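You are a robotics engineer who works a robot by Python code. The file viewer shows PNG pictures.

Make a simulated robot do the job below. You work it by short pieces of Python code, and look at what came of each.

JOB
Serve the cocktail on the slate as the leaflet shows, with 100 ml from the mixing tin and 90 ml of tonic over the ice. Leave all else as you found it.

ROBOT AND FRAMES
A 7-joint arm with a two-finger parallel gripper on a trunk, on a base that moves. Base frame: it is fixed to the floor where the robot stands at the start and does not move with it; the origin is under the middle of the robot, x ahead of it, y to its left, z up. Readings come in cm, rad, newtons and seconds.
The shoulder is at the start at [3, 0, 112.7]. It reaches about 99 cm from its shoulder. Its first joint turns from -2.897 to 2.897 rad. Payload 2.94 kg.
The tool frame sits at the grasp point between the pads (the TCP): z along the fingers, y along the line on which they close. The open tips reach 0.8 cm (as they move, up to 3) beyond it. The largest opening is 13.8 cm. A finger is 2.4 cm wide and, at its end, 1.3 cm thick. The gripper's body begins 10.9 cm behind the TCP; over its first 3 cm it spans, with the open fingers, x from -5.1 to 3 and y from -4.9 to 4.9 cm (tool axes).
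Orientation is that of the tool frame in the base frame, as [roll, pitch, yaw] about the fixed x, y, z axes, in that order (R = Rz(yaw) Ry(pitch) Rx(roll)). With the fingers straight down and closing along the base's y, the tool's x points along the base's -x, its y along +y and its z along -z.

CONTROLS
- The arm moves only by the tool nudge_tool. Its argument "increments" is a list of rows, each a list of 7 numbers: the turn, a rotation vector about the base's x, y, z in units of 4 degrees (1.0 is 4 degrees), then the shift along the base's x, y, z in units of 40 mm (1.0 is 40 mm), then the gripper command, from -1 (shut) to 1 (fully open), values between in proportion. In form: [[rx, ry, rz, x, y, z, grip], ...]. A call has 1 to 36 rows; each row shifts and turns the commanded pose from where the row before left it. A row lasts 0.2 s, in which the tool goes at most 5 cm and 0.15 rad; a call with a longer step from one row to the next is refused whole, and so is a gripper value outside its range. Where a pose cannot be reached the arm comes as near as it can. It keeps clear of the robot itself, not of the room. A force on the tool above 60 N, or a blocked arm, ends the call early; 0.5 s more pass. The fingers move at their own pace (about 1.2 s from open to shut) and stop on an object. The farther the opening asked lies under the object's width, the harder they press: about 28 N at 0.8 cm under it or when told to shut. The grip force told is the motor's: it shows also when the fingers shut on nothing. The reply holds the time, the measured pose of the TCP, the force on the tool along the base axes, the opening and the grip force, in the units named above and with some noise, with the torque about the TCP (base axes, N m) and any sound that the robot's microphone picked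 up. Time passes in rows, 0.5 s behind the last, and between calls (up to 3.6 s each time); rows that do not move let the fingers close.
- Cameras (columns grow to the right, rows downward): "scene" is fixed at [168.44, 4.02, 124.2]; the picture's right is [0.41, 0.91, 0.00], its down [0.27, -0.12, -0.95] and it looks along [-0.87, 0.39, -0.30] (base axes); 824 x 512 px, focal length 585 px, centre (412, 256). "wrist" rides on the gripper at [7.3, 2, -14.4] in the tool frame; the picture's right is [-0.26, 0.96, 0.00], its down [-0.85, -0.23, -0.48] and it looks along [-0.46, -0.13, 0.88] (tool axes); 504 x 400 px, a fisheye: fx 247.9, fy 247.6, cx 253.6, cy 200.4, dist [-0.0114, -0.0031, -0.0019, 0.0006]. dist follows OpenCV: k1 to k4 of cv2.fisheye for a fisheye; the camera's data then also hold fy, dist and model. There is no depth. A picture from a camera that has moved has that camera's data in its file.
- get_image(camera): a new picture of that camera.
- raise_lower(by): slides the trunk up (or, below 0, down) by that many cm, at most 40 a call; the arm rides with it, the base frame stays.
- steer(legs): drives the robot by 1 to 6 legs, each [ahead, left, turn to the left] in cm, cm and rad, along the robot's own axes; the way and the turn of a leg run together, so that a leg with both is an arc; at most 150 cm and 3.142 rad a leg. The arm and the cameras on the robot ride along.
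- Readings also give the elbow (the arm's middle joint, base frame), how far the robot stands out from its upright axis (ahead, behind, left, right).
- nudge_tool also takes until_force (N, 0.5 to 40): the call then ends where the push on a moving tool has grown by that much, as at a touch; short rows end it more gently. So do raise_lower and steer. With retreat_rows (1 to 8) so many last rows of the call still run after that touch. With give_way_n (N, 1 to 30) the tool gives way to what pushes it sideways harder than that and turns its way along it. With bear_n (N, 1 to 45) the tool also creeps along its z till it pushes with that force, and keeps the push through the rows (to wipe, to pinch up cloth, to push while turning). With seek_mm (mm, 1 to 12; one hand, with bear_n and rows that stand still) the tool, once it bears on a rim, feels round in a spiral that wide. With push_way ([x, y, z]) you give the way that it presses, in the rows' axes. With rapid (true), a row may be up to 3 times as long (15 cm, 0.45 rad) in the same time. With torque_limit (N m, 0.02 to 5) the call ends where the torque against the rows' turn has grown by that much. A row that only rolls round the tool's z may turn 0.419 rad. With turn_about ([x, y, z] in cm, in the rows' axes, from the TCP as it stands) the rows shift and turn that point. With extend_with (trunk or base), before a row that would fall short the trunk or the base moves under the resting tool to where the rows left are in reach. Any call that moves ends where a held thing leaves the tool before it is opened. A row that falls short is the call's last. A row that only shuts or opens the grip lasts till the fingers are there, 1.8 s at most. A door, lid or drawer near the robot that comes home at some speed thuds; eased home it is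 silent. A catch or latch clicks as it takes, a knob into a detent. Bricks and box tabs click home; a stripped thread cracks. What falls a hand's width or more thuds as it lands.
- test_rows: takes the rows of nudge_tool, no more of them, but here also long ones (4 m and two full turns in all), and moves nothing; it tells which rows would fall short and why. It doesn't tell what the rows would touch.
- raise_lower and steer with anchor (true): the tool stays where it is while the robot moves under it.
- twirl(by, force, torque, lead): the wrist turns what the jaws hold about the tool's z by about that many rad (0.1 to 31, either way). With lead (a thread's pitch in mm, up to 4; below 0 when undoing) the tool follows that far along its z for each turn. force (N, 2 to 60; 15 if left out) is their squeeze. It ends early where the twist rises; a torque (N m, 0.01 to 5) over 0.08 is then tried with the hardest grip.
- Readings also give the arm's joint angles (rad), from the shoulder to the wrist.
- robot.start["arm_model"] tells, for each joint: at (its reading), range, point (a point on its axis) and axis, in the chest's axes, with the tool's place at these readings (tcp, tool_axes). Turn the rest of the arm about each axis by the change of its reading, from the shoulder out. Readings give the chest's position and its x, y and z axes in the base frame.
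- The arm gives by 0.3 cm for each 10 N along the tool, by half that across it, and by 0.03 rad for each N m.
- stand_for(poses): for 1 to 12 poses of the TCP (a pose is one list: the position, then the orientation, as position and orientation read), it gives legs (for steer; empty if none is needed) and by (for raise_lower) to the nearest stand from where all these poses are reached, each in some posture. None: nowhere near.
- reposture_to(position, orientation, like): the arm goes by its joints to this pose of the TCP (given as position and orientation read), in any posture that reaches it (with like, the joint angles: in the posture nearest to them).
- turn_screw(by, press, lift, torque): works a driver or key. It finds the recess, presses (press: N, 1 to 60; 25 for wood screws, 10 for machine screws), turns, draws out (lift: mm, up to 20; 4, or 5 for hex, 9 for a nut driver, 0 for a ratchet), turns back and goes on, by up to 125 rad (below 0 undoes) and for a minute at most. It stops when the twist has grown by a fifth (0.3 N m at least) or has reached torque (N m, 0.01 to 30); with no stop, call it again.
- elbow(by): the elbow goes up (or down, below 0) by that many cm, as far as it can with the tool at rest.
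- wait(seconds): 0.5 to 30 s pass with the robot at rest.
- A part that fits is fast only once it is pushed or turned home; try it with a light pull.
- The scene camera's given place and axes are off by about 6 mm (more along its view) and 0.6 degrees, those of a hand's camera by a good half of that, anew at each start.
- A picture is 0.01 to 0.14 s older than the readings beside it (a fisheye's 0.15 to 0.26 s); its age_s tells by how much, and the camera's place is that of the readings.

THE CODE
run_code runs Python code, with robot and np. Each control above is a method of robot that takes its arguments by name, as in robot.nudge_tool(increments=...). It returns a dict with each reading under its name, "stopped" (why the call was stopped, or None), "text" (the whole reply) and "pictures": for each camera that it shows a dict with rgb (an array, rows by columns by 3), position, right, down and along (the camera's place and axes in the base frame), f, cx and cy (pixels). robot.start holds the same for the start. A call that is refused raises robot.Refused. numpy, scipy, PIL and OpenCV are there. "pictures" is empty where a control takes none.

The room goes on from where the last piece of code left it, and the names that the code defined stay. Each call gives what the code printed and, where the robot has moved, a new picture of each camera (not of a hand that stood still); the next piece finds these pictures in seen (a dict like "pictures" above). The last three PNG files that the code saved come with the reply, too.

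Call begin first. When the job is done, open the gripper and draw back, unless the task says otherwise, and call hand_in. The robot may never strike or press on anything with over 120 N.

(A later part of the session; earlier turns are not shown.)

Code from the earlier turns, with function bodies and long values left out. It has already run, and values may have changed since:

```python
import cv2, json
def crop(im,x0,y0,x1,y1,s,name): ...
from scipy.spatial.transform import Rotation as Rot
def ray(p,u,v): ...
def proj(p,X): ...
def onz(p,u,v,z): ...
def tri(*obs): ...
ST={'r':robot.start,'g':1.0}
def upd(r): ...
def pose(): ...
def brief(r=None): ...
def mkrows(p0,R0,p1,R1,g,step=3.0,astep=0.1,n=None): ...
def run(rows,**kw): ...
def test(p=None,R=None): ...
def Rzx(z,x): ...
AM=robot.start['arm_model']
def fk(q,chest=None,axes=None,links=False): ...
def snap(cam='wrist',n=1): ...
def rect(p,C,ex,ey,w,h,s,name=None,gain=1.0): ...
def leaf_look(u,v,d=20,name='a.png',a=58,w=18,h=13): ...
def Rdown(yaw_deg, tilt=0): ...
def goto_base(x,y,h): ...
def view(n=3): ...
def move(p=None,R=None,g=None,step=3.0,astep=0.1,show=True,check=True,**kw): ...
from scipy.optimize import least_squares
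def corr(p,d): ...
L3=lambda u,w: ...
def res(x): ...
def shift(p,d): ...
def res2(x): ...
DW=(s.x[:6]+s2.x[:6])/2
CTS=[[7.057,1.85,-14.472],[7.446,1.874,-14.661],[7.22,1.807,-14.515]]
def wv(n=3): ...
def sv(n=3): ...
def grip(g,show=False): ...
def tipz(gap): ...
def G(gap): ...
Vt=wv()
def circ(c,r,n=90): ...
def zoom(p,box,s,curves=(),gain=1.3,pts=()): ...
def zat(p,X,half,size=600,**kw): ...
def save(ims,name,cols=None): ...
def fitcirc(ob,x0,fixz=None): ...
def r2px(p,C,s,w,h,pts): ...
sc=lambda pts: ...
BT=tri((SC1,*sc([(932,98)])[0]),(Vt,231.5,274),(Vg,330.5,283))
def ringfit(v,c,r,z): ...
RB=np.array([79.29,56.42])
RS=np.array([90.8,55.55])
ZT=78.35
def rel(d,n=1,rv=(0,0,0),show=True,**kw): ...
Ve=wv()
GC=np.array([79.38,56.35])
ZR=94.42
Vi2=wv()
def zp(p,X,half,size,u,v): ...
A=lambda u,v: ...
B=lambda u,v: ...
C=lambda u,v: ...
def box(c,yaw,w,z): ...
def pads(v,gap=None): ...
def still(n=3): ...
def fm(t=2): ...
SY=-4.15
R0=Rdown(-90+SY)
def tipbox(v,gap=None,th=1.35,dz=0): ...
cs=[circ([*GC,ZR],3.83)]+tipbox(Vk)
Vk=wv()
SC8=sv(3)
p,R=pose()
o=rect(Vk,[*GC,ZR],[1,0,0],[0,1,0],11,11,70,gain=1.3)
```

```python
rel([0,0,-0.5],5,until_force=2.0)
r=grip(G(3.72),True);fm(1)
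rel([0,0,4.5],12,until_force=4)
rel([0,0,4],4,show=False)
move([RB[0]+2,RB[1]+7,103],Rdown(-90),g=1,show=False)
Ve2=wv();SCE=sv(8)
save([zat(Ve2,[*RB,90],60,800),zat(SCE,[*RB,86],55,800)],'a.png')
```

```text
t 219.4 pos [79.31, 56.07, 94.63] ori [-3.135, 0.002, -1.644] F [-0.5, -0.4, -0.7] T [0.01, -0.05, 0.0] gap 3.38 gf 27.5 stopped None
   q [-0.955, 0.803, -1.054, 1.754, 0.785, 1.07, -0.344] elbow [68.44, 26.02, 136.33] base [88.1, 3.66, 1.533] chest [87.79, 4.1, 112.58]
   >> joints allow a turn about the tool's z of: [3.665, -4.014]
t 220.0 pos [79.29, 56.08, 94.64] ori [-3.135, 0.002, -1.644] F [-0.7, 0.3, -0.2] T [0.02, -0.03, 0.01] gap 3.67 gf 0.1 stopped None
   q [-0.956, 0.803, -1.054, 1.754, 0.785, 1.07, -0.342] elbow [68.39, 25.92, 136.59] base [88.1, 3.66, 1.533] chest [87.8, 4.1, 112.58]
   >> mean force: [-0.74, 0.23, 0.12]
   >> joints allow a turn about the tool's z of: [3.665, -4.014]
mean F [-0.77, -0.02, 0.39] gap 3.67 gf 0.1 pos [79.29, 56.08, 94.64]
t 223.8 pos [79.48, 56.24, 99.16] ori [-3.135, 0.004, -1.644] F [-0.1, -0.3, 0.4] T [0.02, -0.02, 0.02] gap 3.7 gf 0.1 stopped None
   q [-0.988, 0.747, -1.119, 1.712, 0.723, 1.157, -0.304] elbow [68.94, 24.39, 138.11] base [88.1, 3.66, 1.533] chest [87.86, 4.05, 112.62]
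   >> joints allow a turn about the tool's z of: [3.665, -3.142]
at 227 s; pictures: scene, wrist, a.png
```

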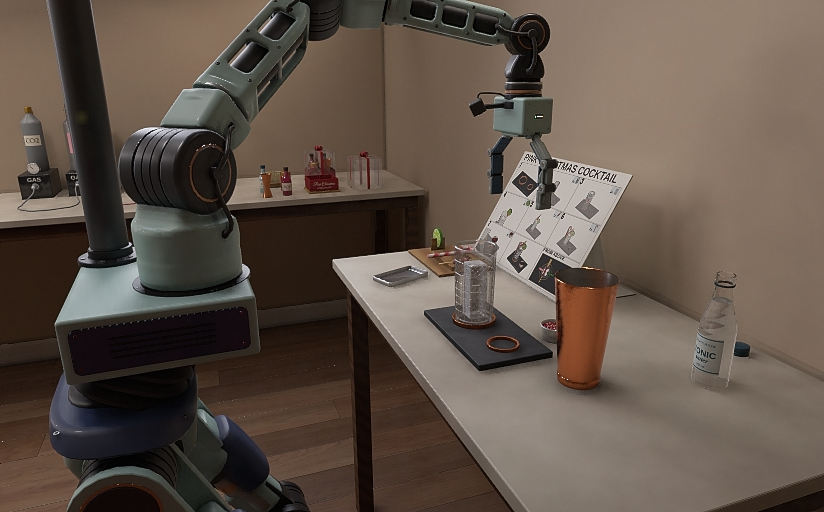

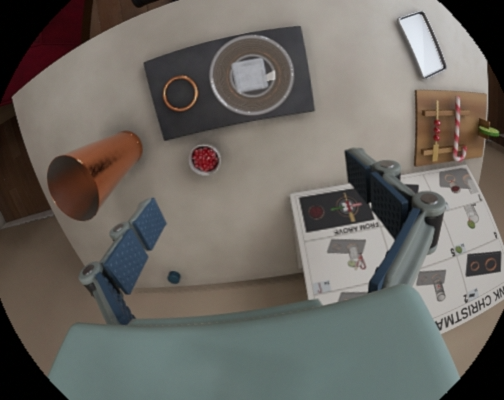

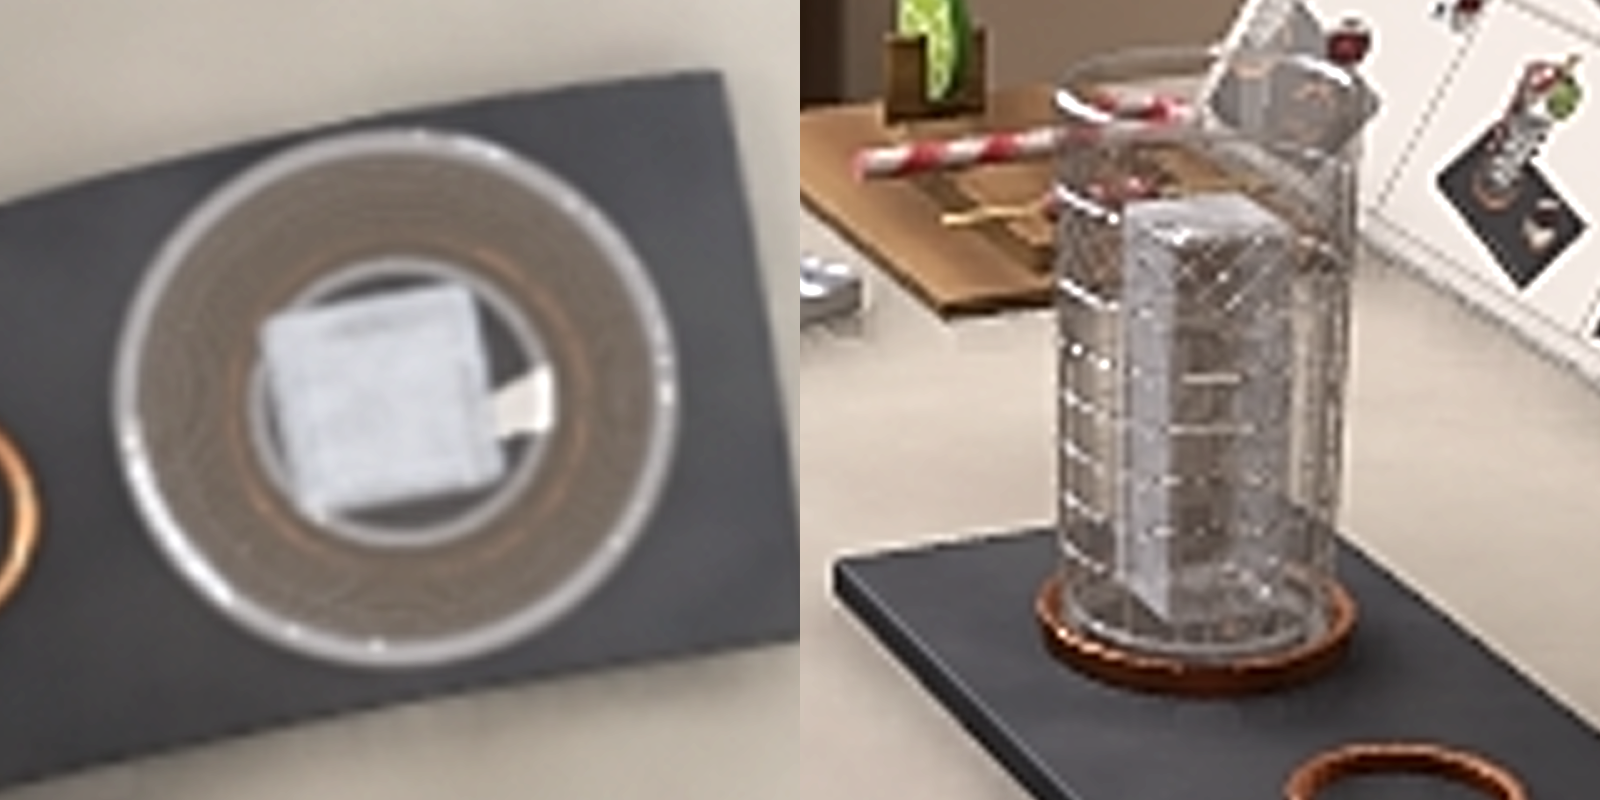

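```python
LIM=np.array(AM['range'])
def ik(p,R,q0,w=0.02,chest=None,qref=None):
    qref=np.array(q0) if qref is None else np.array(qref)
    def f(q):
        pp,RR=fk(q,chest);return np.concatenate([(pp-p)/5,(RR*R.inv()).as_rotvec()*5,w*(q-qref)])
    s=least_squares(f,np.clip(q0,LIM[:,0]+.06,LIM[:,1]-.06),bounds=(LIM[:,0]+0.05,LIM[:,1]-0.05))
    pp,RR,L=fk(s.x,chest,links=True)
    return s.x,np.linalg.norm(pp-p)+10*(RR*R.inv()).magnitude(),L[3]
def Rside(head,roll=0,pitch=0):
    h=np.radians(head);t=np.radians(pitch);z=np.array([np.cos(h)*np.cos(t),np.sin(h)*np.cos(t),-np.sin(t)])
    return Rzx(z,[0,0,1])*Rot.from_rotvec([0,0,np.radians(roll)])
keys=[('pre',[100,52,108],Rside(90)),('tinpre',[104.1,50,88.5],Rside(90)),('tin',[104.1,60.3,88.5],Rside(90)),('up',[104,52,106],Rside(90)),('p0',[68,55.5,96],Rside(90)),('p45',[68,55.5,95],Rside(90,45)),('p90',[70,55.5,100],Rside(90,90)),('bot',[113.4,78,85],Rside(110))]
for q0 in ([0,0.5,0,2,-0.5,-1,-2.6],[0,0.5,0,2,0.5,-1,2.6],[0,0.5,0,2,2.3,1,0.6],[0,0.5,0,2,-2.3,1,-0.6]):
    print(q0);q=q0
    for n,p,R in keys:
        q,e,el=ik(np.array(p),R,q,qref=q0);print('  ',n,q.round(2),round(e,2),el.round(0))
# tin volume model
def vol_tilt(prof,theta,rl=None):
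    zs,rs=prof;H=zs[-1];z=np.linspace(zs[0],H,600);r=np.interp(z,zs,rs);t=np.radians(theta);rl=rs[-1]
    x0=rl-(H-z)*np.cos(t)/np.sin(t)   # liquid where x > x0 (x toward lip)
    u=np.clip(x0/r,-1,1);return np.trapezoid(r*r*(np.arccos(u)-u*np.sqrt(1-u*u)),z)
TP=([0.3,17.05],[3.05,4.55])
for th in range(55,88,3): print(th,round(vol_tilt(TP,th),1),end='; ')
C=[104,61,95];pts=r2px(Vt,C,40,14,14,[(283,243),(372,332),(283,424),(192,332)])
for z in (82,83,84,85,86): print(z,fitcirc([(Vt,pts)],[104,61,z,3.4],z),np.interp(z-78.35,*TP))
```

```text
[0, 0.5, 0, 2, -0.5, -1, -2.6]
   pre [-0.11  0.82 -0.8   2.52 -0.58 -1.96 -2.7 ] 5.35 [ 89.  35. 136.]
   tinpre [ 0.22  1.16 -0.4   2.42 -0.48 -1.96 -2.95] 3.71 [ 98.  40. 124.]
   tin [ 0.18  1.22 -0.3   2.18 -0.33 -1.89 -2.95] 0.0 [ 97.  41. 122.]
   up [ 0.17  0.75 -0.59  2.52 -0.69 -1.87 -2.87] 2.88 [ 95.  33. 137.]
   p0 [-0.94  0.95 -0.14  2.35  0.81 -1.59 -2.95] 0.0 [ 64.  27. 131.]
   p45 [-0.34  1.06  0.43  2.34  0.52 -1.94 -2.58] 0.0 [ 77.  38. 127.]
   p90 [-0.07  0.99  0.66  2.45  0.4  -1.96 -1.99] 0.0 [ 85.  39. 130.]
   bot [ 0.47  1.48 -0.25  1.14 -0.86 -1.41 -2.59] 0.0 [106.  38. 113.]
[0, 0.5, 0, 2, 0.5, -1, 2.6]
   pre [ 1.19  0.68  0.54  2.52 -0.9  -1.35  2.95] 5.35 [111.  17. 139.]
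   tinpre [ 0.66  1.24 -0.07  2.37 -0.79 -1.96  2.86] 0.0 [111.  34. 121.]
   tin [ 0.61  1.18  0.09  2.18 -0.62 -1.7   2.95] 0.0 [109.  35. 123.]
   up [ 1.19  0.7   0.46  2.52 -0.92 -1.38  2.95] 2.88 [112.  17. 138.]
   p0 [ 0.44  1.86  1.12  2.35 -0.48 -1.96  1.67] 0.0 [101.  39. 101.]
   p45 [ 0.44  1.86  1.1   2.34 -0.49 -1.96  2.49] 0.0 [101.  39. 101.]
   p90 [ 0.59  2.01  1.28  2.46 -0.54 -1.85  2.95] 0.55 [104.  35.  96.]
   bot [ 1.23  1.78  1.09  1.43 -1.57 -0.47  2.95] 3.8 [121.  20. 104.]
[0, 0.5, 0, 2, 2.3, 1, 0.6]
   pre [-0.02  0.76 -0.71  2.52  2.51  1.91  0.37] 5.35 [ 91.  34. 137.]
   tinpre [ 0.66  1.24 -0.07  2.37  2.35  1.96 -0.28] 0.0 [111.  34. 121.]
   tin [ 0.34  1.18 -0.15  2.18  2.69  1.83  0.03] 0.0 [101.  39. 123.]
   up [ 0.24  0.72 -0.51  2.52  2.42  1.84  0.23] 2.88 [ 97.  31. 138.]
   p0 [ 0.44  1.86  1.12  2.35  2.66  1.96 -1.47] 0.0 [101.  39. 101.]
   p45 [ 0.44  1.86  1.1   2.34  2.65  1.96 -0.66] 0.0 [101.  39. 101.]
   p90 [0.5  1.78 1.19 2.45 2.74 1.96 0.07] 0.0 [103.  39. 104.]
   bot [ 0.52  1.47 -0.15  1.14  2.2   1.37  0.52] 0.0 [108.  37. 113.]
[0, 0.5, 0, 2, -2.3, 1, -0.6]
   pre [-0.65  2.01 -1.44  2.52 -2.59  1.96  1.89] 5.44 [72. 36. 97.]
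   tinpre [-0.68  2.01 -0.83  2.37 -2.36  1.96  1.44] 0.12 [71. 34. 95.]
   tin [-0.45  1.63 -0.83  2.18 -2.81  1.89  0.99] 0.0 [ 76.  41. 108.]
   up [-0.61  2.01 -1.39  2.52 -2.59  1.96  1.86] 3.1 [73. 36. 97.]
   p0 [-0.52  0.97  0.27  2.35 -2.5   1.83 -0.08] 0.0 [ 73.  35. 130.]
   p45 [-0.31  1.07  0.46  2.34 -2.65  1.95  0.54] 0.0 [ 78.  39. 127.]
   p90 [-0.07  0.99  0.66  2.45 -2.74  1.96  1.15] 0.0 [ 85.  39. 130.]
   bot [-0.01  2.   -1.4   1.14 -2.81  1.61  1.25] 0.0 [92. 39. 97.]
55 417.1; 58 382.7; 61 343.7; 64 299.2; 67 248.0; 70 194.2; 73 142.0; 76 93.8; 79 51.6; 82 18.1; 85 0.0; [104.192  61.127  82.      3.504] rms 0.05750037727728264
82 [104.192  61.127  82.      3.504] 3.3500000000000005
[104.181  61.015  83.      3.408] rms 0.05750037821500657
83 [104.181  61.015  83.      3.408] 3.4395522388059705
[104.17   60.902  84.      3.312] rms 0.05750038188332351
84 [104.17   60.902  84.      3.312] 3.5291044776119405
[104.159  60.789  85.      3.216] rms 0.05750038396051721
85 [104.159  60.789  85.      3.216] 3.618656716417911
[104.148  60.677  86.      3.12 ] rms 0.05750038680819181
86 [104.148  60.677  86.      3.12 ] 3.708208955223881
at 227 s; pictures: none, as the robot has not moved
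```

```python
keys=[('tinpre',[104.1,50,88.5],Rside(90)),('tin',[104.1,60.3,88.5],Rside(90)),('up',[104,60,104],Rside(90)),('p0',[68,55.5,104],Rside(90)),('p45',[68,55.5,95],Rside(90,45)),('p90',[70,55.5,100],Rside(90,90)),('bot',[113.4,78,85],Rside(106)),('botup',[113.4,78,104],Rside(106))]
def marg(q): return np.minimum(q-LIM[:,0],LIM[:,1]-q).min()
for ch in ([88,-10,100],[92,-10,100],[92,-10,92],[92,-6,95]):
  for q0 in ([0,0.7,0,1.7,2.0,1,1.0],[0,0.7,0,1.7,-2.0,1,-1.0],[0,0.7,0,1.7,-1,-1,-2.1]):
    print(ch,q0);q=q0
    for n,p,R in keys:
        q,e,el=ik(np.array(p),R,q,qref=q0,chest=ch);print('  ',n,q.round(2),round(e,2),el.round(0),round(marg(q),2))
```

```text
[88, -10, 100] [0, 0.7, 0, 1.7, 2.0, 1, 1.0]
   tinpre [ 0.19  0.81 -0.28  2.29  2.73  1.59  0.21] 0.0 [ 95.  20. 122.] 0.14
   tin [ 0.13  0.88 -0.25  1.98  2.81  1.35  0.28] 0.0 [ 94.  22. 120.] 0.05
   up [ 0.07  0.5  -0.32  2.04  2.69  1.05  0.4 ] 0.0 [ 91.  13. 130.] 0.17
   p0 [-1.57  1.7  -1.76  2.11  2.81  0.61  1.98] 0.0 [52. -2. 96.] 0.05
   p45 [-1.61  1.9  -1.68  2.1   2.81  0.54  2.95] 1.2 [54. -3. 89.] 0.05
   p90 [-1.55  1.17 -1.54  2.14  2.81  0.61  2.95] 3.94 [ 55.  -2. 114.] 0.05
   bot [ 0.44  1.44 -0.07  0.7   2.13  0.96  0.85] 0.0 [105.  25. 101.] 0.62
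   botup [ 0.41  1.1  -0.14  0.85  2.02  0.9   1.09] 0.0 [103.  23. 113.] 0.82
[88, -10, 100] [0, 0.7, 0, 1.7, -2.0, 1, -1.0]
   tinpre [-0.71  1.78 -1.31  2.29 -2.81  1.66  1.52] 0.0 [69. 23. 92.] 0.05
   tin [-0.68  1.9  -1.47  1.98 -2.81  1.35  1.62] 0.01 [71. 22. 88.] 0.05
   up [-0.52  2.01 -1.91  2.01 -2.81  1.41  2.03] 2.04 [76. 24. 86.] 0.05
   p0 [-0.24  0.46  0.37  2.12 -2.56  1.15 -0.45] 0.0 [ 83.  11. 131.] 0.3
   p45 [-0.08  0.75  0.56  2.11 -2.7   1.41  0.3 ] 0.0 [ 85.  20. 124.] 0.16
   p90 [ 0.25  0.75  0.92  2.15 -2.74  1.39  0.87] 0.0 [ 93.  19. 125.] 0.12
   bot [ 0.11  1.85 -1.69  0.7  -2.81  1.14  1.42] 0.0 [97. 27. 91.] 0.05
   botup [ 0.1   1.71 -2.05  0.85 -2.81  1.19  1.85] 0.0 [96. 28. 97.] 0.05
[88, -10, 100] [0, 0.7, 0, 1.7, -1, -1, -2.1]
   tinpre [ 0.16  0.81 -0.31  2.29 -0.41 -1.6  -2.91] 0.0 [ 95.  21. 122.] 0.09
   tin [ 0.1   0.89 -0.28  1.98 -0.32 -1.36 -2.85] 0.0 [ 93.  23. 120.] 0.16
   up [ 0.06  0.5  -0.33  2.04 -0.45 -1.06 -2.74] 0.0 [ 91.  13. 130.] 0.26
   p0 [-1.36  0.68 -0.99  2.12  0.56 -0.79 -2.95] 0.0 [ 65.   2. 127.] 0.05
   p45 [-0.37  0.67  0.22  2.11  0.52 -1.31 -2.65] 0.0 [ 79.  16. 126.] 0.35
   p90 [-0.2   0.54  0.36  2.15  0.5  -1.23 -1.95] 0.0 [ 83.  14. 129.] 0.41
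   bot [ 0.42  1.45 -0.13  0.7  -0.96 -0.98 -2.28] 0.0 [105.  25. 101.] 0.61
   botup [ 0.39  1.1  -0.2   0.85 -1.09 -0.92 -2.04] 0.0 [103.  23. 113.] 0.82
[92, -10, 100] [0, 0.7, 0, 1.7, 2.0, 1, 1.0]
   tinpre [ 0.15  0.79 -0.2   2.34  2.81  1.59  0.14] 0.0 [ 98.  20. 123.] 0.05
   tin [ 0.36  0.85  0.13  2.03  2.81  1.29 -0.01] 0.0 [103.  20. 121.] 0.05
   up [-0.02  0.47 -0.31  2.08  2.79  1.04  0.33] 0.0 [ 94.  12. 131.] 0.07
   p0 [-1.63  1.63 -1.72  2.04  2.81  0.47  1.92] 0.0 [56. -4. 99.] 0.05
   p45 [-1.65  1.88 -1.67  2.03  2.81  0.44  2.95] 0.67 [58. -5. 89.] 0.05
   p90 [-1.6   1.16 -1.52  2.07  2.81  0.49  2.95] 4.13 [ 59.  -3. 114.] 0.05
   bot [ 0.38  1.37 -0.07  0.88  2.23  0.97  0.73] 0.0 [107.  26. 104.] 0.64
   botup [ 0.35  1.02 -0.14  1.    2.09  0.89  0.99] 0.0 [105.  23. 116.] 0.77
[92, -10, 100] [0, 0.7, 0, 1.7, -2.0, 1, -1.0]
   tinpre [-0.83  1.74 -1.27  2.34 -2.81  1.59  1.47] 0.01 [69. 20. 93.] 0.05
   tin [-0.79  1.9  -1.46  2.03 -2.81  1.29  1.62] 0.01 [71. 20. 88.] 0.05
   up [-0.64  2.01 -1.86  2.06 -2.81  1.35  1.99] 2.56 [76. 22. 86.] 0.05
   p0 [-0.32  0.51  0.38  2.04 -2.47  1.17 -0.52] 0.0 [ 85.  12. 130.] 0.39
   p45 [-0.18  0.78  0.55  2.04 -2.62  1.41  0.26] 0.0 [ 86.  20. 124.] 0.24
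   p90 [ 0.1   0.75  0.86  2.09 -2.66  1.4   0.86] 0.0 [ 93.  19. 125.] 0.2
   bot [-0.03  1.86 -1.66  0.88 -2.81  1.17  1.44] 0.0 [96. 28. 90.] 0.05
   botup [-0.01  1.76 -2.08  1.   -2.81  1.2   1.9 ] 0.0 [96. 29. 95.] 0.05
[92, -10, 100] [0, 0.7, 0, 1.7, -1, -1, -2.1]
   tinpre [ 0.07  0.8  -0.28  2.34 -0.3  -1.61 -2.94] 0.0 [ 96.  21. 123.] 0.06
   tin [ 0.02  0.87 -0.27  2.03 -0.23 -1.36 -2.88] 0.0 [ 95.  23. 121.] 0.12
   up [-0.03  0.47 -0.32  2.08 -0.35 -1.04 -2.81] 0.0 [ 94.  12. 131.] 0.2
   p0 [-1.47  0.78 -1.06  2.04  0.67 -0.69 -2.95] 0.0 [ 66.  -0. 124.] 0.05
   p45 [-0.41  0.71  0.27  2.04  0.59 -1.32 -2.73] 0.0 [ 82.  17. 125.] 0.27
   p90 [-0.25  0.59  0.42  2.09  0.57 -1.26 -2.03] 0.0 [ 86.  15. 128.] 0.48
   bot [ 0.36  1.37 -0.13  0.88 -0.88 -0.99 -2.4 ] 0.0 [107.  26. 104.] 0.6
   botup [ 0.33  1.03 -0.18  1.   -1.02 -0.9  -2.14] 0.0 [104.  23. 116.] 0.86
[92, -10, 92] [0, 0.7, 0, 1.7, 2.0, 1, 1.0]
   tinpre [ 0.06  0.53 -0.3   2.39  2.77  1.4   0.22] 0.0 [ 95.  14. 121.] 0.09
   tin [0.38 0.64 0.15 2.07 2.81 1.14 0.05] 0.01 [102.  15. 119.] 0.05
   up [-0.01  0.3  -0.3   2.03  2.71  0.83  0.39] 0.0 [ 94.   7. 125.] 0.15
   p0 [-1.66  1.28 -1.71  1.99  2.81  0.39  1.58] 0.0 [ 58.  -5. 103.] 0.05
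   p45 [-1.63  1.67 -1.72  2.04  2.81  0.48  2.75] 0.0 [56. -4. 89.] 0.05
   p90 [-1.65  1.12 -1.62  2.04  2.81  0.44  2.95] 2.13 [ 60.  -5. 108.] 0.05
   bot [ 0.37  1.2  -0.1   0.98  2.2   0.95  0.8 ] 0.0 [106.  25. 102.] 0.66
   botup [ 0.34  0.94 -0.17  0.92  1.98  0.84  1.18] 0.0 [104.  22. 111.] 0.88
[92, -10, 92] [0, 0.7, 0, 1.7, -2.0, 1, -1.0]
   tinpre [ 1.52  2.01  1.74  2.38 -2.81  0.82 -2.24] 1.65 [125.  -3.  77.] 0.05
   tin [ 1.25  2.01  1.84  2.05 -2.81  0.75 -2.3 ] 1.67 [123.   5.  78.] 0.05
   up [ 1.29  1.28  1.72  2.03 -2.81  0.72 -1.57] 0.0 [125.   4. 103.] 0.05
   p0 [-0.31  0.34  0.38  1.99 -2.36  0.99 -0.65] 0.0 [ 87.   7. 125.] 0.5
   p45 [-0.18  0.57  0.56  2.04 -2.51  1.24  0.2 ] 0.0 [ 87.  14. 121.] 0.35
   p90 [ 0.04  0.48  0.77  2.06 -2.5   1.17  0.88] 0.0 [ 91.  12. 123.] 0.37
   bot [-0.05  1.82 -1.83  0.98 -2.81  1.2   1.64] 0.0 [95. 28. 84.] 0.05
   botup [ 0.05  1.67 -2.24  0.92 -2.81  1.19  2.05] 0.0 [98. 29. 90.] 0.05
[92, -10, 92] [0, 0.7, 0, 1.7, -1, -1, -2.1]
   tinpre [ 0.05  0.53 -0.32  2.39 -0.36 -1.41 -2.91] 0.0 [ 95.  14. 121.] 0.09
   tin [-0.01  0.66 -0.31  2.07 -0.29 -1.21 -2.84] 0.0 [ 94.  18. 118.] 0.16
   up [-0.01  0.31 -0.3   2.03 -0.43 -0.83 -2.75] 0.0 [ 94.   7. 125.] 0.26
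   p0 [-1.67  1.15 -1.63  1.99 -0.08 -0.36 -1.92] 0.0 [ 59.  -6. 107.] 0.58
   p45 [-0.43  0.51  0.25  2.04  0.67 -1.15 -2.81] 0.0 [ 84.  12. 122.] 0.19
   p90 [-0.3   0.39  0.35  2.06  0.68 -1.06 -2.11] 0.0 [ 87.   9. 124.] 0.51
   bot [ 0.34  1.2  -0.15  0.98 -0.91 -0.97 -2.32] 0.0 [106.  25. 102.] 0.68
   botup [ 0.32  0.94 -0.22  0.92 -1.13 -0.85 -1.95] 0.0 [104.  22. 110.] 0.89
[92, -6, 95] [0, 0.7, 0, 1.7, 2.0, 1, 1.0]
   tinpre [ 0.11  0.61 -0.3   2.49  2.75  1.58  0.18] 0.0 [ 97.  20. 123.] 0.07
   tin [ 0.25  0.67 -0.03  2.19  2.81  1.31  0.11] 0.0 [ 99.  21. 121.] 0.05
   up [ 0.02  0.28 -0.28  2.18  2.72  0.95  0.33] 0.0 [ 94.  10. 129.] 0.14
   p0 [-1.76  1.4  -1.73  2.13  2.81  0.43  1.68] 0.0 [ 57.  -5. 102.] 0.05
   p45 [-1.74  1.79 -1.69  2.16  2.81  0.48  2.85] 0.0 [57. -4. 88.] 0.05
   p90 [-1.75  1.15 -1.64  2.17  2.81  0.47  2.95] 2.93 [ 59.  -4. 110.] 0.05
   bot [ 0.37  1.15 -0.12  1.18  2.27  1.07  0.67] 0.0 [106.  28. 107.] 0.6
   botup [ 0.35  0.85 -0.17  1.19  2.09  0.93  0.99] 0.0 [104.  24. 116.] 0.78
[92, -6, 95] [0, 0.7, 0, 1.7, -2.0, 1, -1.0]
   tinpre [-0.88  1.94 -1.46  2.49 -2.81  1.64  1.8 ] 0.01 [70. 22. 82.] 0.05
   tin [-0.82  2.01 -1.59  2.18 -2.81  1.36  1.83] 0.49 [72. 23. 80.] 0.05
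   up [-0.55  2.01 -1.99  2.15 -2.81  1.53  2.13] 3.27 [79. 28. 81.] 0.05
   p0 [-0.34  0.33  0.4   2.13 -2.36  1.11 -0.58] 0.0 [ 86.  11. 128.] 0.44
   p45 [-0.21  0.59  0.57  2.16 -2.51  1.37  0.27] 0.0 [ 87.  19. 123.] 0.36
   p90 [ 0.02  0.49  0.78  2.19 -2.5   1.3   0.95] 0.0 [ 91.  16. 126.] 0.37
   bot [-0.14  1.87 -1.73  1.18 -2.81  1.33  1.61] 0.0 [92. 32. 85.] 0.05
   botup [-0.04  1.77 -2.17  1.19 -2.81  1.33  2.04] 0.0 [95. 33. 90.] 0.05
[92, -6, 95] [0, 0.7, 0, 1.7, -1, -1, -2.1]
   tinpre [ 0.09  0.61 -0.32  2.49 -0.39 -1.58 -2.95] 0.0 [ 96.  20. 123.] 0.05
   tin [ 0.01  0.69 -0.3   2.19 -0.29 -1.36 -2.88] 0.0 [ 95.  22. 121.] 0.12
   up [ 0.02  0.28 -0.29  2.18 -0.42 -0.95 -2.81] 0.0 [ 94.  10. 129.] 0.2
   p0 [-1.78  1.23 -1.64  2.13 -0.02 -0.4  -1.89] 0.0 [ 58.  -5. 107.] 0.44
   p45 [-0.45  0.53  0.29  2.16  0.68 -1.29 -2.76] 0.0 [ 83.  16. 124.] 0.24
   p90 [-0.31  0.4   0.39  2.19  0.68 -1.19 -2.05] 0.0 [ 86.  13. 127.] 0.38
   bot [ 0.35  1.16 -0.17  1.18 -0.85 -1.09 -2.45] 0.0 [106.  29. 106.] 0.55
   botup [ 0.32  0.85 -0.21  1.19 -1.04 -0.95 -2.14] 0.0 [103.  24. 116.] 0.86
at 227 s; pictures: none, as the robot has not moved
```

```python
keys=[('pre',[100,50,110],Rside(100)),('tinpre',[106,50,88.5],Rside(100)),('tin',[104.1,60.3,88.5],Rside(100)),('up',[104,60,104],Rside(100)),('p0',[70,51,104],Rside(120)),('p45',[70,51,95],Rside(120,45)),('p90',[71,51,100],Rside(120,90)),('bot',[113.4,78,85],Rside(106)),('botup',[113.4,78,104],Rside(106))]
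q0=[0,0.7,0,1.7,-1,-1,-2.1];q=q0
for n,p,R in keys:
    q,e,el=ik(np.array(p),R,q,qref=q0,chest=[88,-9,97]);print('  ',n,q.round(2),round(e,2),el.round(0),round(marg(q),2))
move([90,52,125],Rdown(-90),show=False)
goto_base(88,-9.5,1.533)
upd(robot.raise_lower(by=-15));brief()
```

```text
pre [ 0.22  0.09 -0.26  2.27 -0.86 -1.02 -2.56] 0.0 [ 91.   0. 133.] 0.29
   tinpre [ 0.33  0.74 -0.31  2.21 -0.76 -1.57 -2.85] 0.0 [ 99.  19. 121.] 0.16
   tin [ 0.22  0.82 -0.26  1.95 -0.62 -1.37 -2.76] 0.0 [ 96.  21. 119.] 0.24
   up [ 0.2   0.46 -0.29  1.97 -0.77 -1.1  -2.56] 0.0 [ 94.  12. 128.] 0.44
   p0 [-0.19  0.23 -0.02  2.33 -0.46 -1.04 -2.89] 0.0 [ 86.   5. 131.] 0.11
   p45 [-0.09  0.49  0.09  2.35 -0.41 -1.27 -2.27] 0.0 [ 87.  14. 127.] 0.22
   p90 [ 0.04  0.34  0.21  2.35 -0.46 -1.13 -1.44] 0.0 [ 89.   9. 130.] 0.22
   bot [ 0.41  1.34 -0.15  0.84 -0.95 -1.01 -2.3 ] 0.0 [104.  26. 102.] 0.7
   botup [ 0.38  1.03 -0.21  0.9  -1.11 -0.93 -2.01] 0.0 [102.  23. 113.] 0.87
t 230.4 pos [89.82, 38.46, 125.0] ori [3.142, -0.005, -1.569] F [-0.2, -0.7, 0.1] T [0.02, 0.0, -0.02] gap 13.8 gf 0.1 stopped None
   q [-0.909, 0.426, -1.332, 1.337, 0.412, 1.691, -0.393] elbow [78.08, 6.39, 145.39] base [87.7, -9.15, 1.525] chest [87.56, -9.37, 112.59]
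t 232.8 pos [89.97, 38.35, 110.0] ori [-3.14, -0.007, -1.569] F [0.0, -0.3, -0.4] T [0.0, 0.0, -0.03] gap 13.8 gf 0.1 stopped None
   q [-0.908, 0.424, -1.328, 1.335, 0.41, 1.693, -0.391] elbow [77.94, 6.34, 130.1] base [87.71, -9.61, 1.529] chest [87.58, -9.47, 97.71]
at 233 s; pictures: scene, wrist
```

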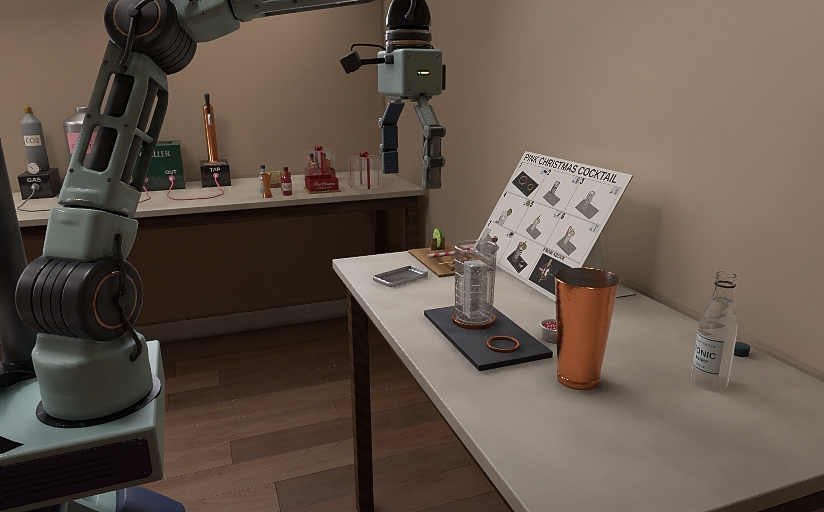

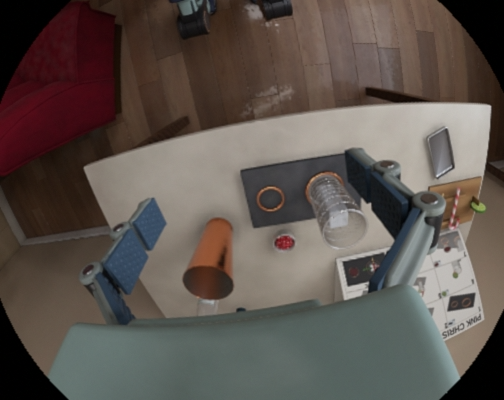

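```python
Vo=wv()
print(ringfit(Vo,RS,2.63,79.7))
pt=np.array([100,50,113.]);Rt=Rside(100)
q,e,el=ik(pt,Rt,[0.22,0.09,-0.26,2.27,-0.86,-1.02,-2.56]);print(q,e)
qa=np.array(ST['r']['joint angles'])
for t in np.linspace(0,1,6): print(fk(qa+(q-qa)*t)[0])
r=upd(robot.reposture_to(position=[float(x) for x in pt],orientation=[float(x) for x in Rt.as_euler('xyz')],like=[float(x) for x in q]));brief()
```

```text
[90.929 55.598  2.636]
[ 0.224  0.063 -0.264  2.227 -0.903 -0.967 -2.496] 9.178679327338253e-05
[ 89.77   38.373 110.178]
[104.837  43.623 105.282]
[115.441  47.334 104.194]
[118.32   51.074 106.041]
[112.456  53.156 109.402]
[100.  50. 113.]
t 237.7 pos [100.03, 49.94, 113.07] ori [1.112, -1.568, -2.509] F [0.1, -0.3, -0.7] T [0.0, -0.02, -0.01] gap 13.8 gf 0.1 stopped None
   q [0.169, 0.058, -0.316, 2.231, -0.899, -0.963, -2.496] elbow [90.0, -1.44, 133.44] base [87.71, -9.61, 1.529] chest [87.58, -9.47, 97.71]
at 238 s; pictures: scene, wrist
```

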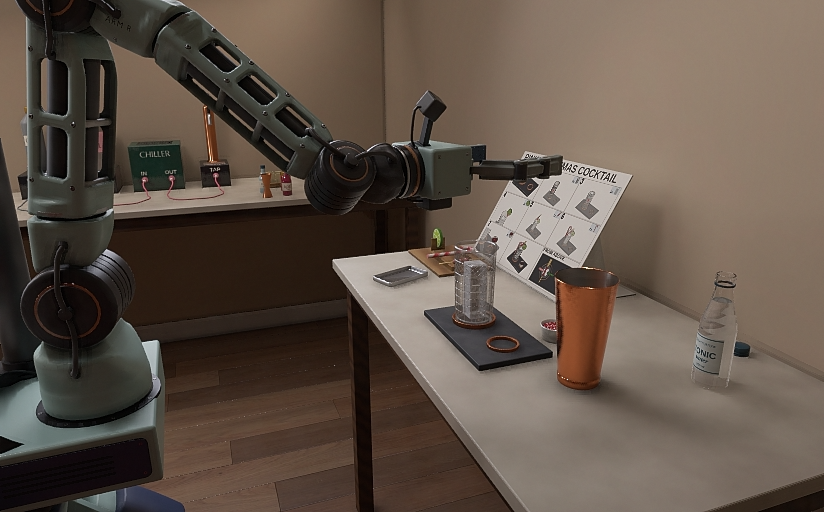

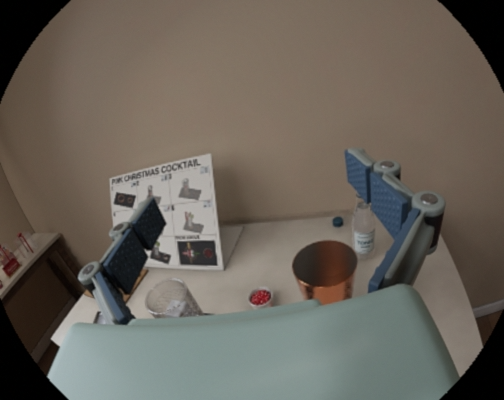

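```python
import warnings;warnings.filterwarnings('ignore')
TC=np.array([104.2,61.1]);Rt=Rside(100);zt=Rt.apply([0,0,1]);ZG=88.0
PT=np.array([*TC,ZG])-zt*0.8
move(PT-zt*9+[0,0,14],Rt,show=False)
move(PT-zt*9,Rt,step=2)
Vt2=wv()
cs=[circ([*TC,95.42],4.62),circ([*TC,ZT],3.15)]
save([zoom(Vt2,(100,20,420,330),3,cs)],'a.png')
```

```text
t 240.9 pos [106.14, 51.42, 87.82] ori [0.234, -1.567, -1.632] F [0.1, -0.1, -0.2] T [-0.03, 0.01, 0.01] gap 13.8 gf 0.1 stopped None
   q [0.36, 0.791, -0.264, 2.149, -0.744, -1.539, -2.855] elbow [99.57, 18.96, 120.59] base [87.71, -9.61, 1.529] chest [87.58, -9.48, 97.74]
   >> joints allow a turn about the tool's z of: [6.283, -1.571]
at 241 s; pictures: scene, wrist, a.png
```

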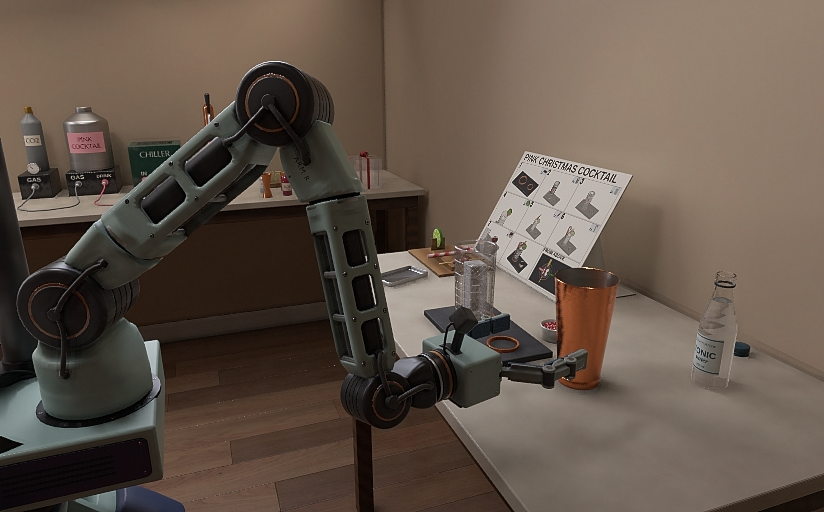

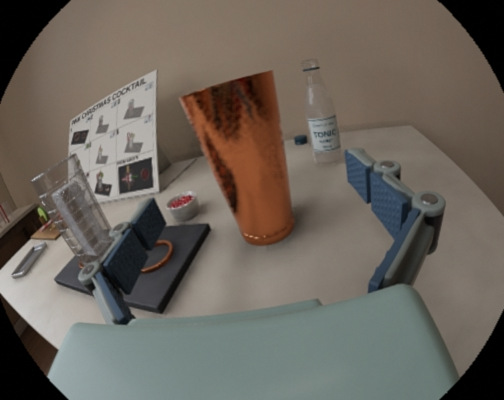

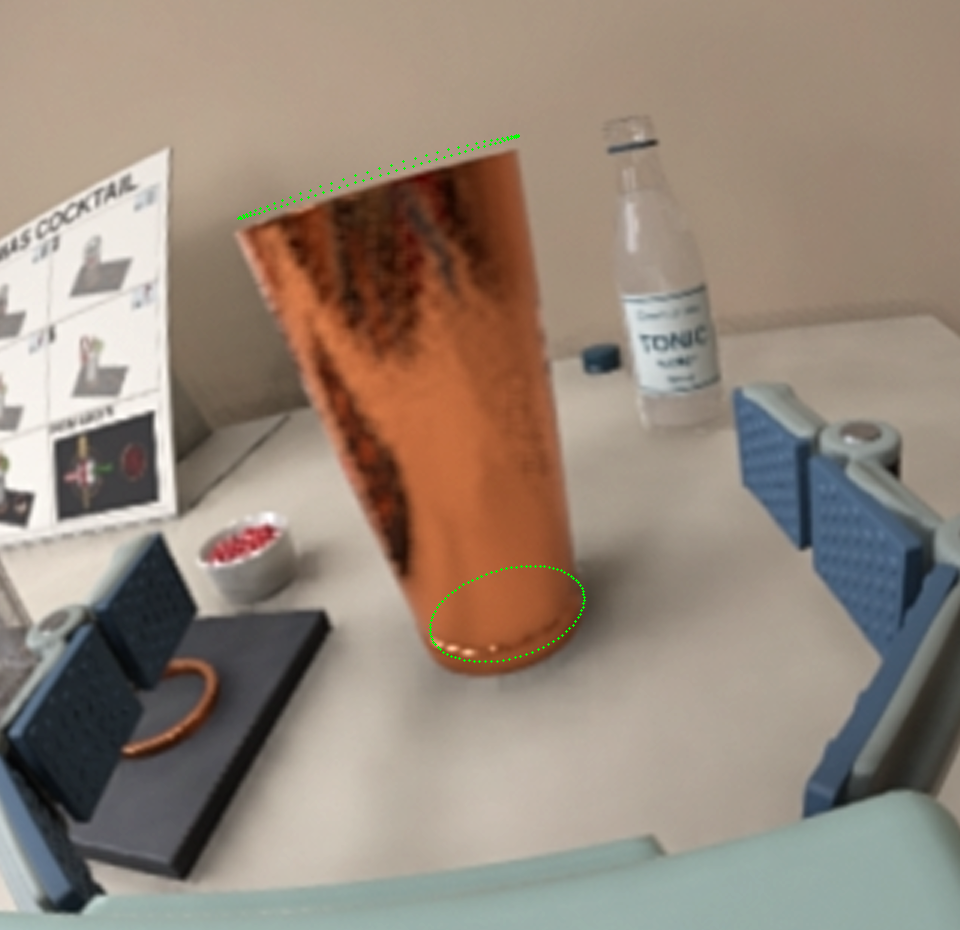

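```python
SCa=sv(3)
cs=[circ([*TC,95.42],4.62),circ([*TC,ZT],3.15),circ([*RS,79.9],2.63),circ([*GC,ZR],3.83),circ(BT[0],1.3,40),circ([*BT[0][:2],78.4],2.6)]
sl=np.array([[71.47,63.82,79.35],[96.19,62.03,79.35],[95.16,48.3,79.35],[70.47,50.1,79.35]])
save([zoom(SCa,(420,280,620,420),4,pads(Vt2),pts=sl),zoom(Vt2,(20,40,380,330),2.6,cs+pads(Vt2),pts=sl)],'a.png')
print(Vt2['position'],Vt2['tp'],CTS[-1],np.mean(CTS,0),np.std(CTS,0),len(CTS))
```

```text
[111.048  37.487  94.811] [106.16  51.42  87.8 ] [  7.242   1.993 -14.467] [  7.228   1.831 -14.537] [0.102 0.064 0.088] 30
at 241 s; pictures: a.png
```

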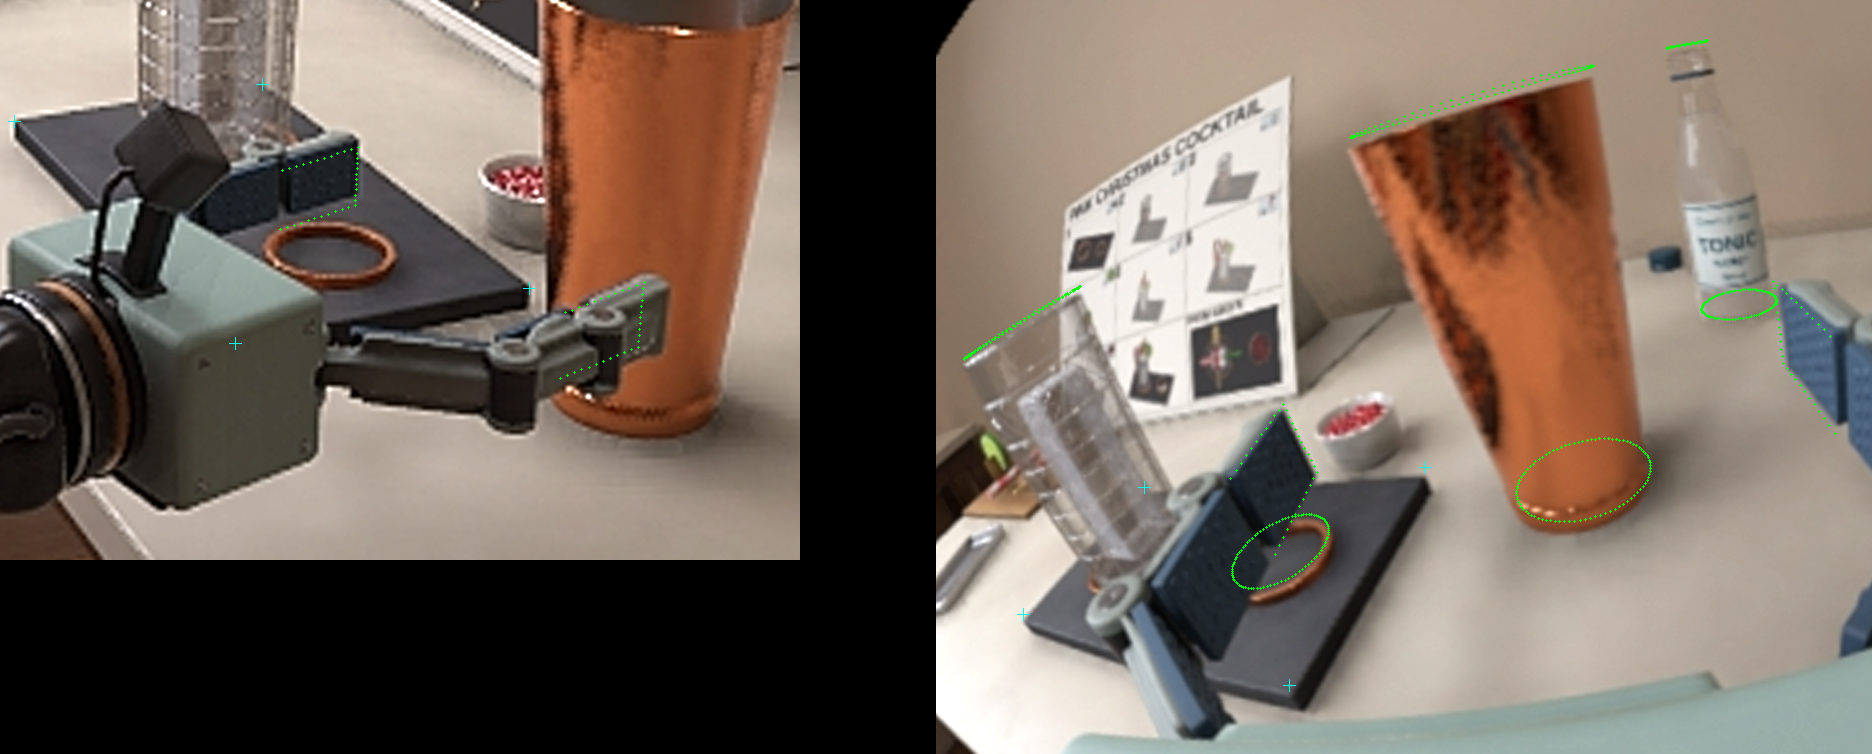

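```python
CT=np.mean(CTS,0)
def uncorr(q,d):
    p=dict(q);M2=np.stack([q['right'],q['down'],q['along']],1);M=M2@Rot.from_rotvec(-d[3:]).as_matrix()
    p['right'],p['down'],p['along']=M.T;p['position']=q['position']-M@d[:3];return p
save([zoom(Vt2,(130,185,180,260),10),zoom(Vt2,(335,135,385,210),10),zoom(Vi2,(130,185,180,260),10),zoom(Vi2,(335,135,385,210),10),zoom(Vt2,(195,210,225,240),10),zoom(Vt2,(145,290,175,320),10),zoom(Vt2,(40,265,70,295),10)],'a.png',4)
save([rect(uncorr(v,DW),[82,56,79],[1,0,0],[0,1,0],32,20,20) for v in (Vo,Ve)],'b.png')
```

```text
at 241 s; pictures: a.png, b.png
```

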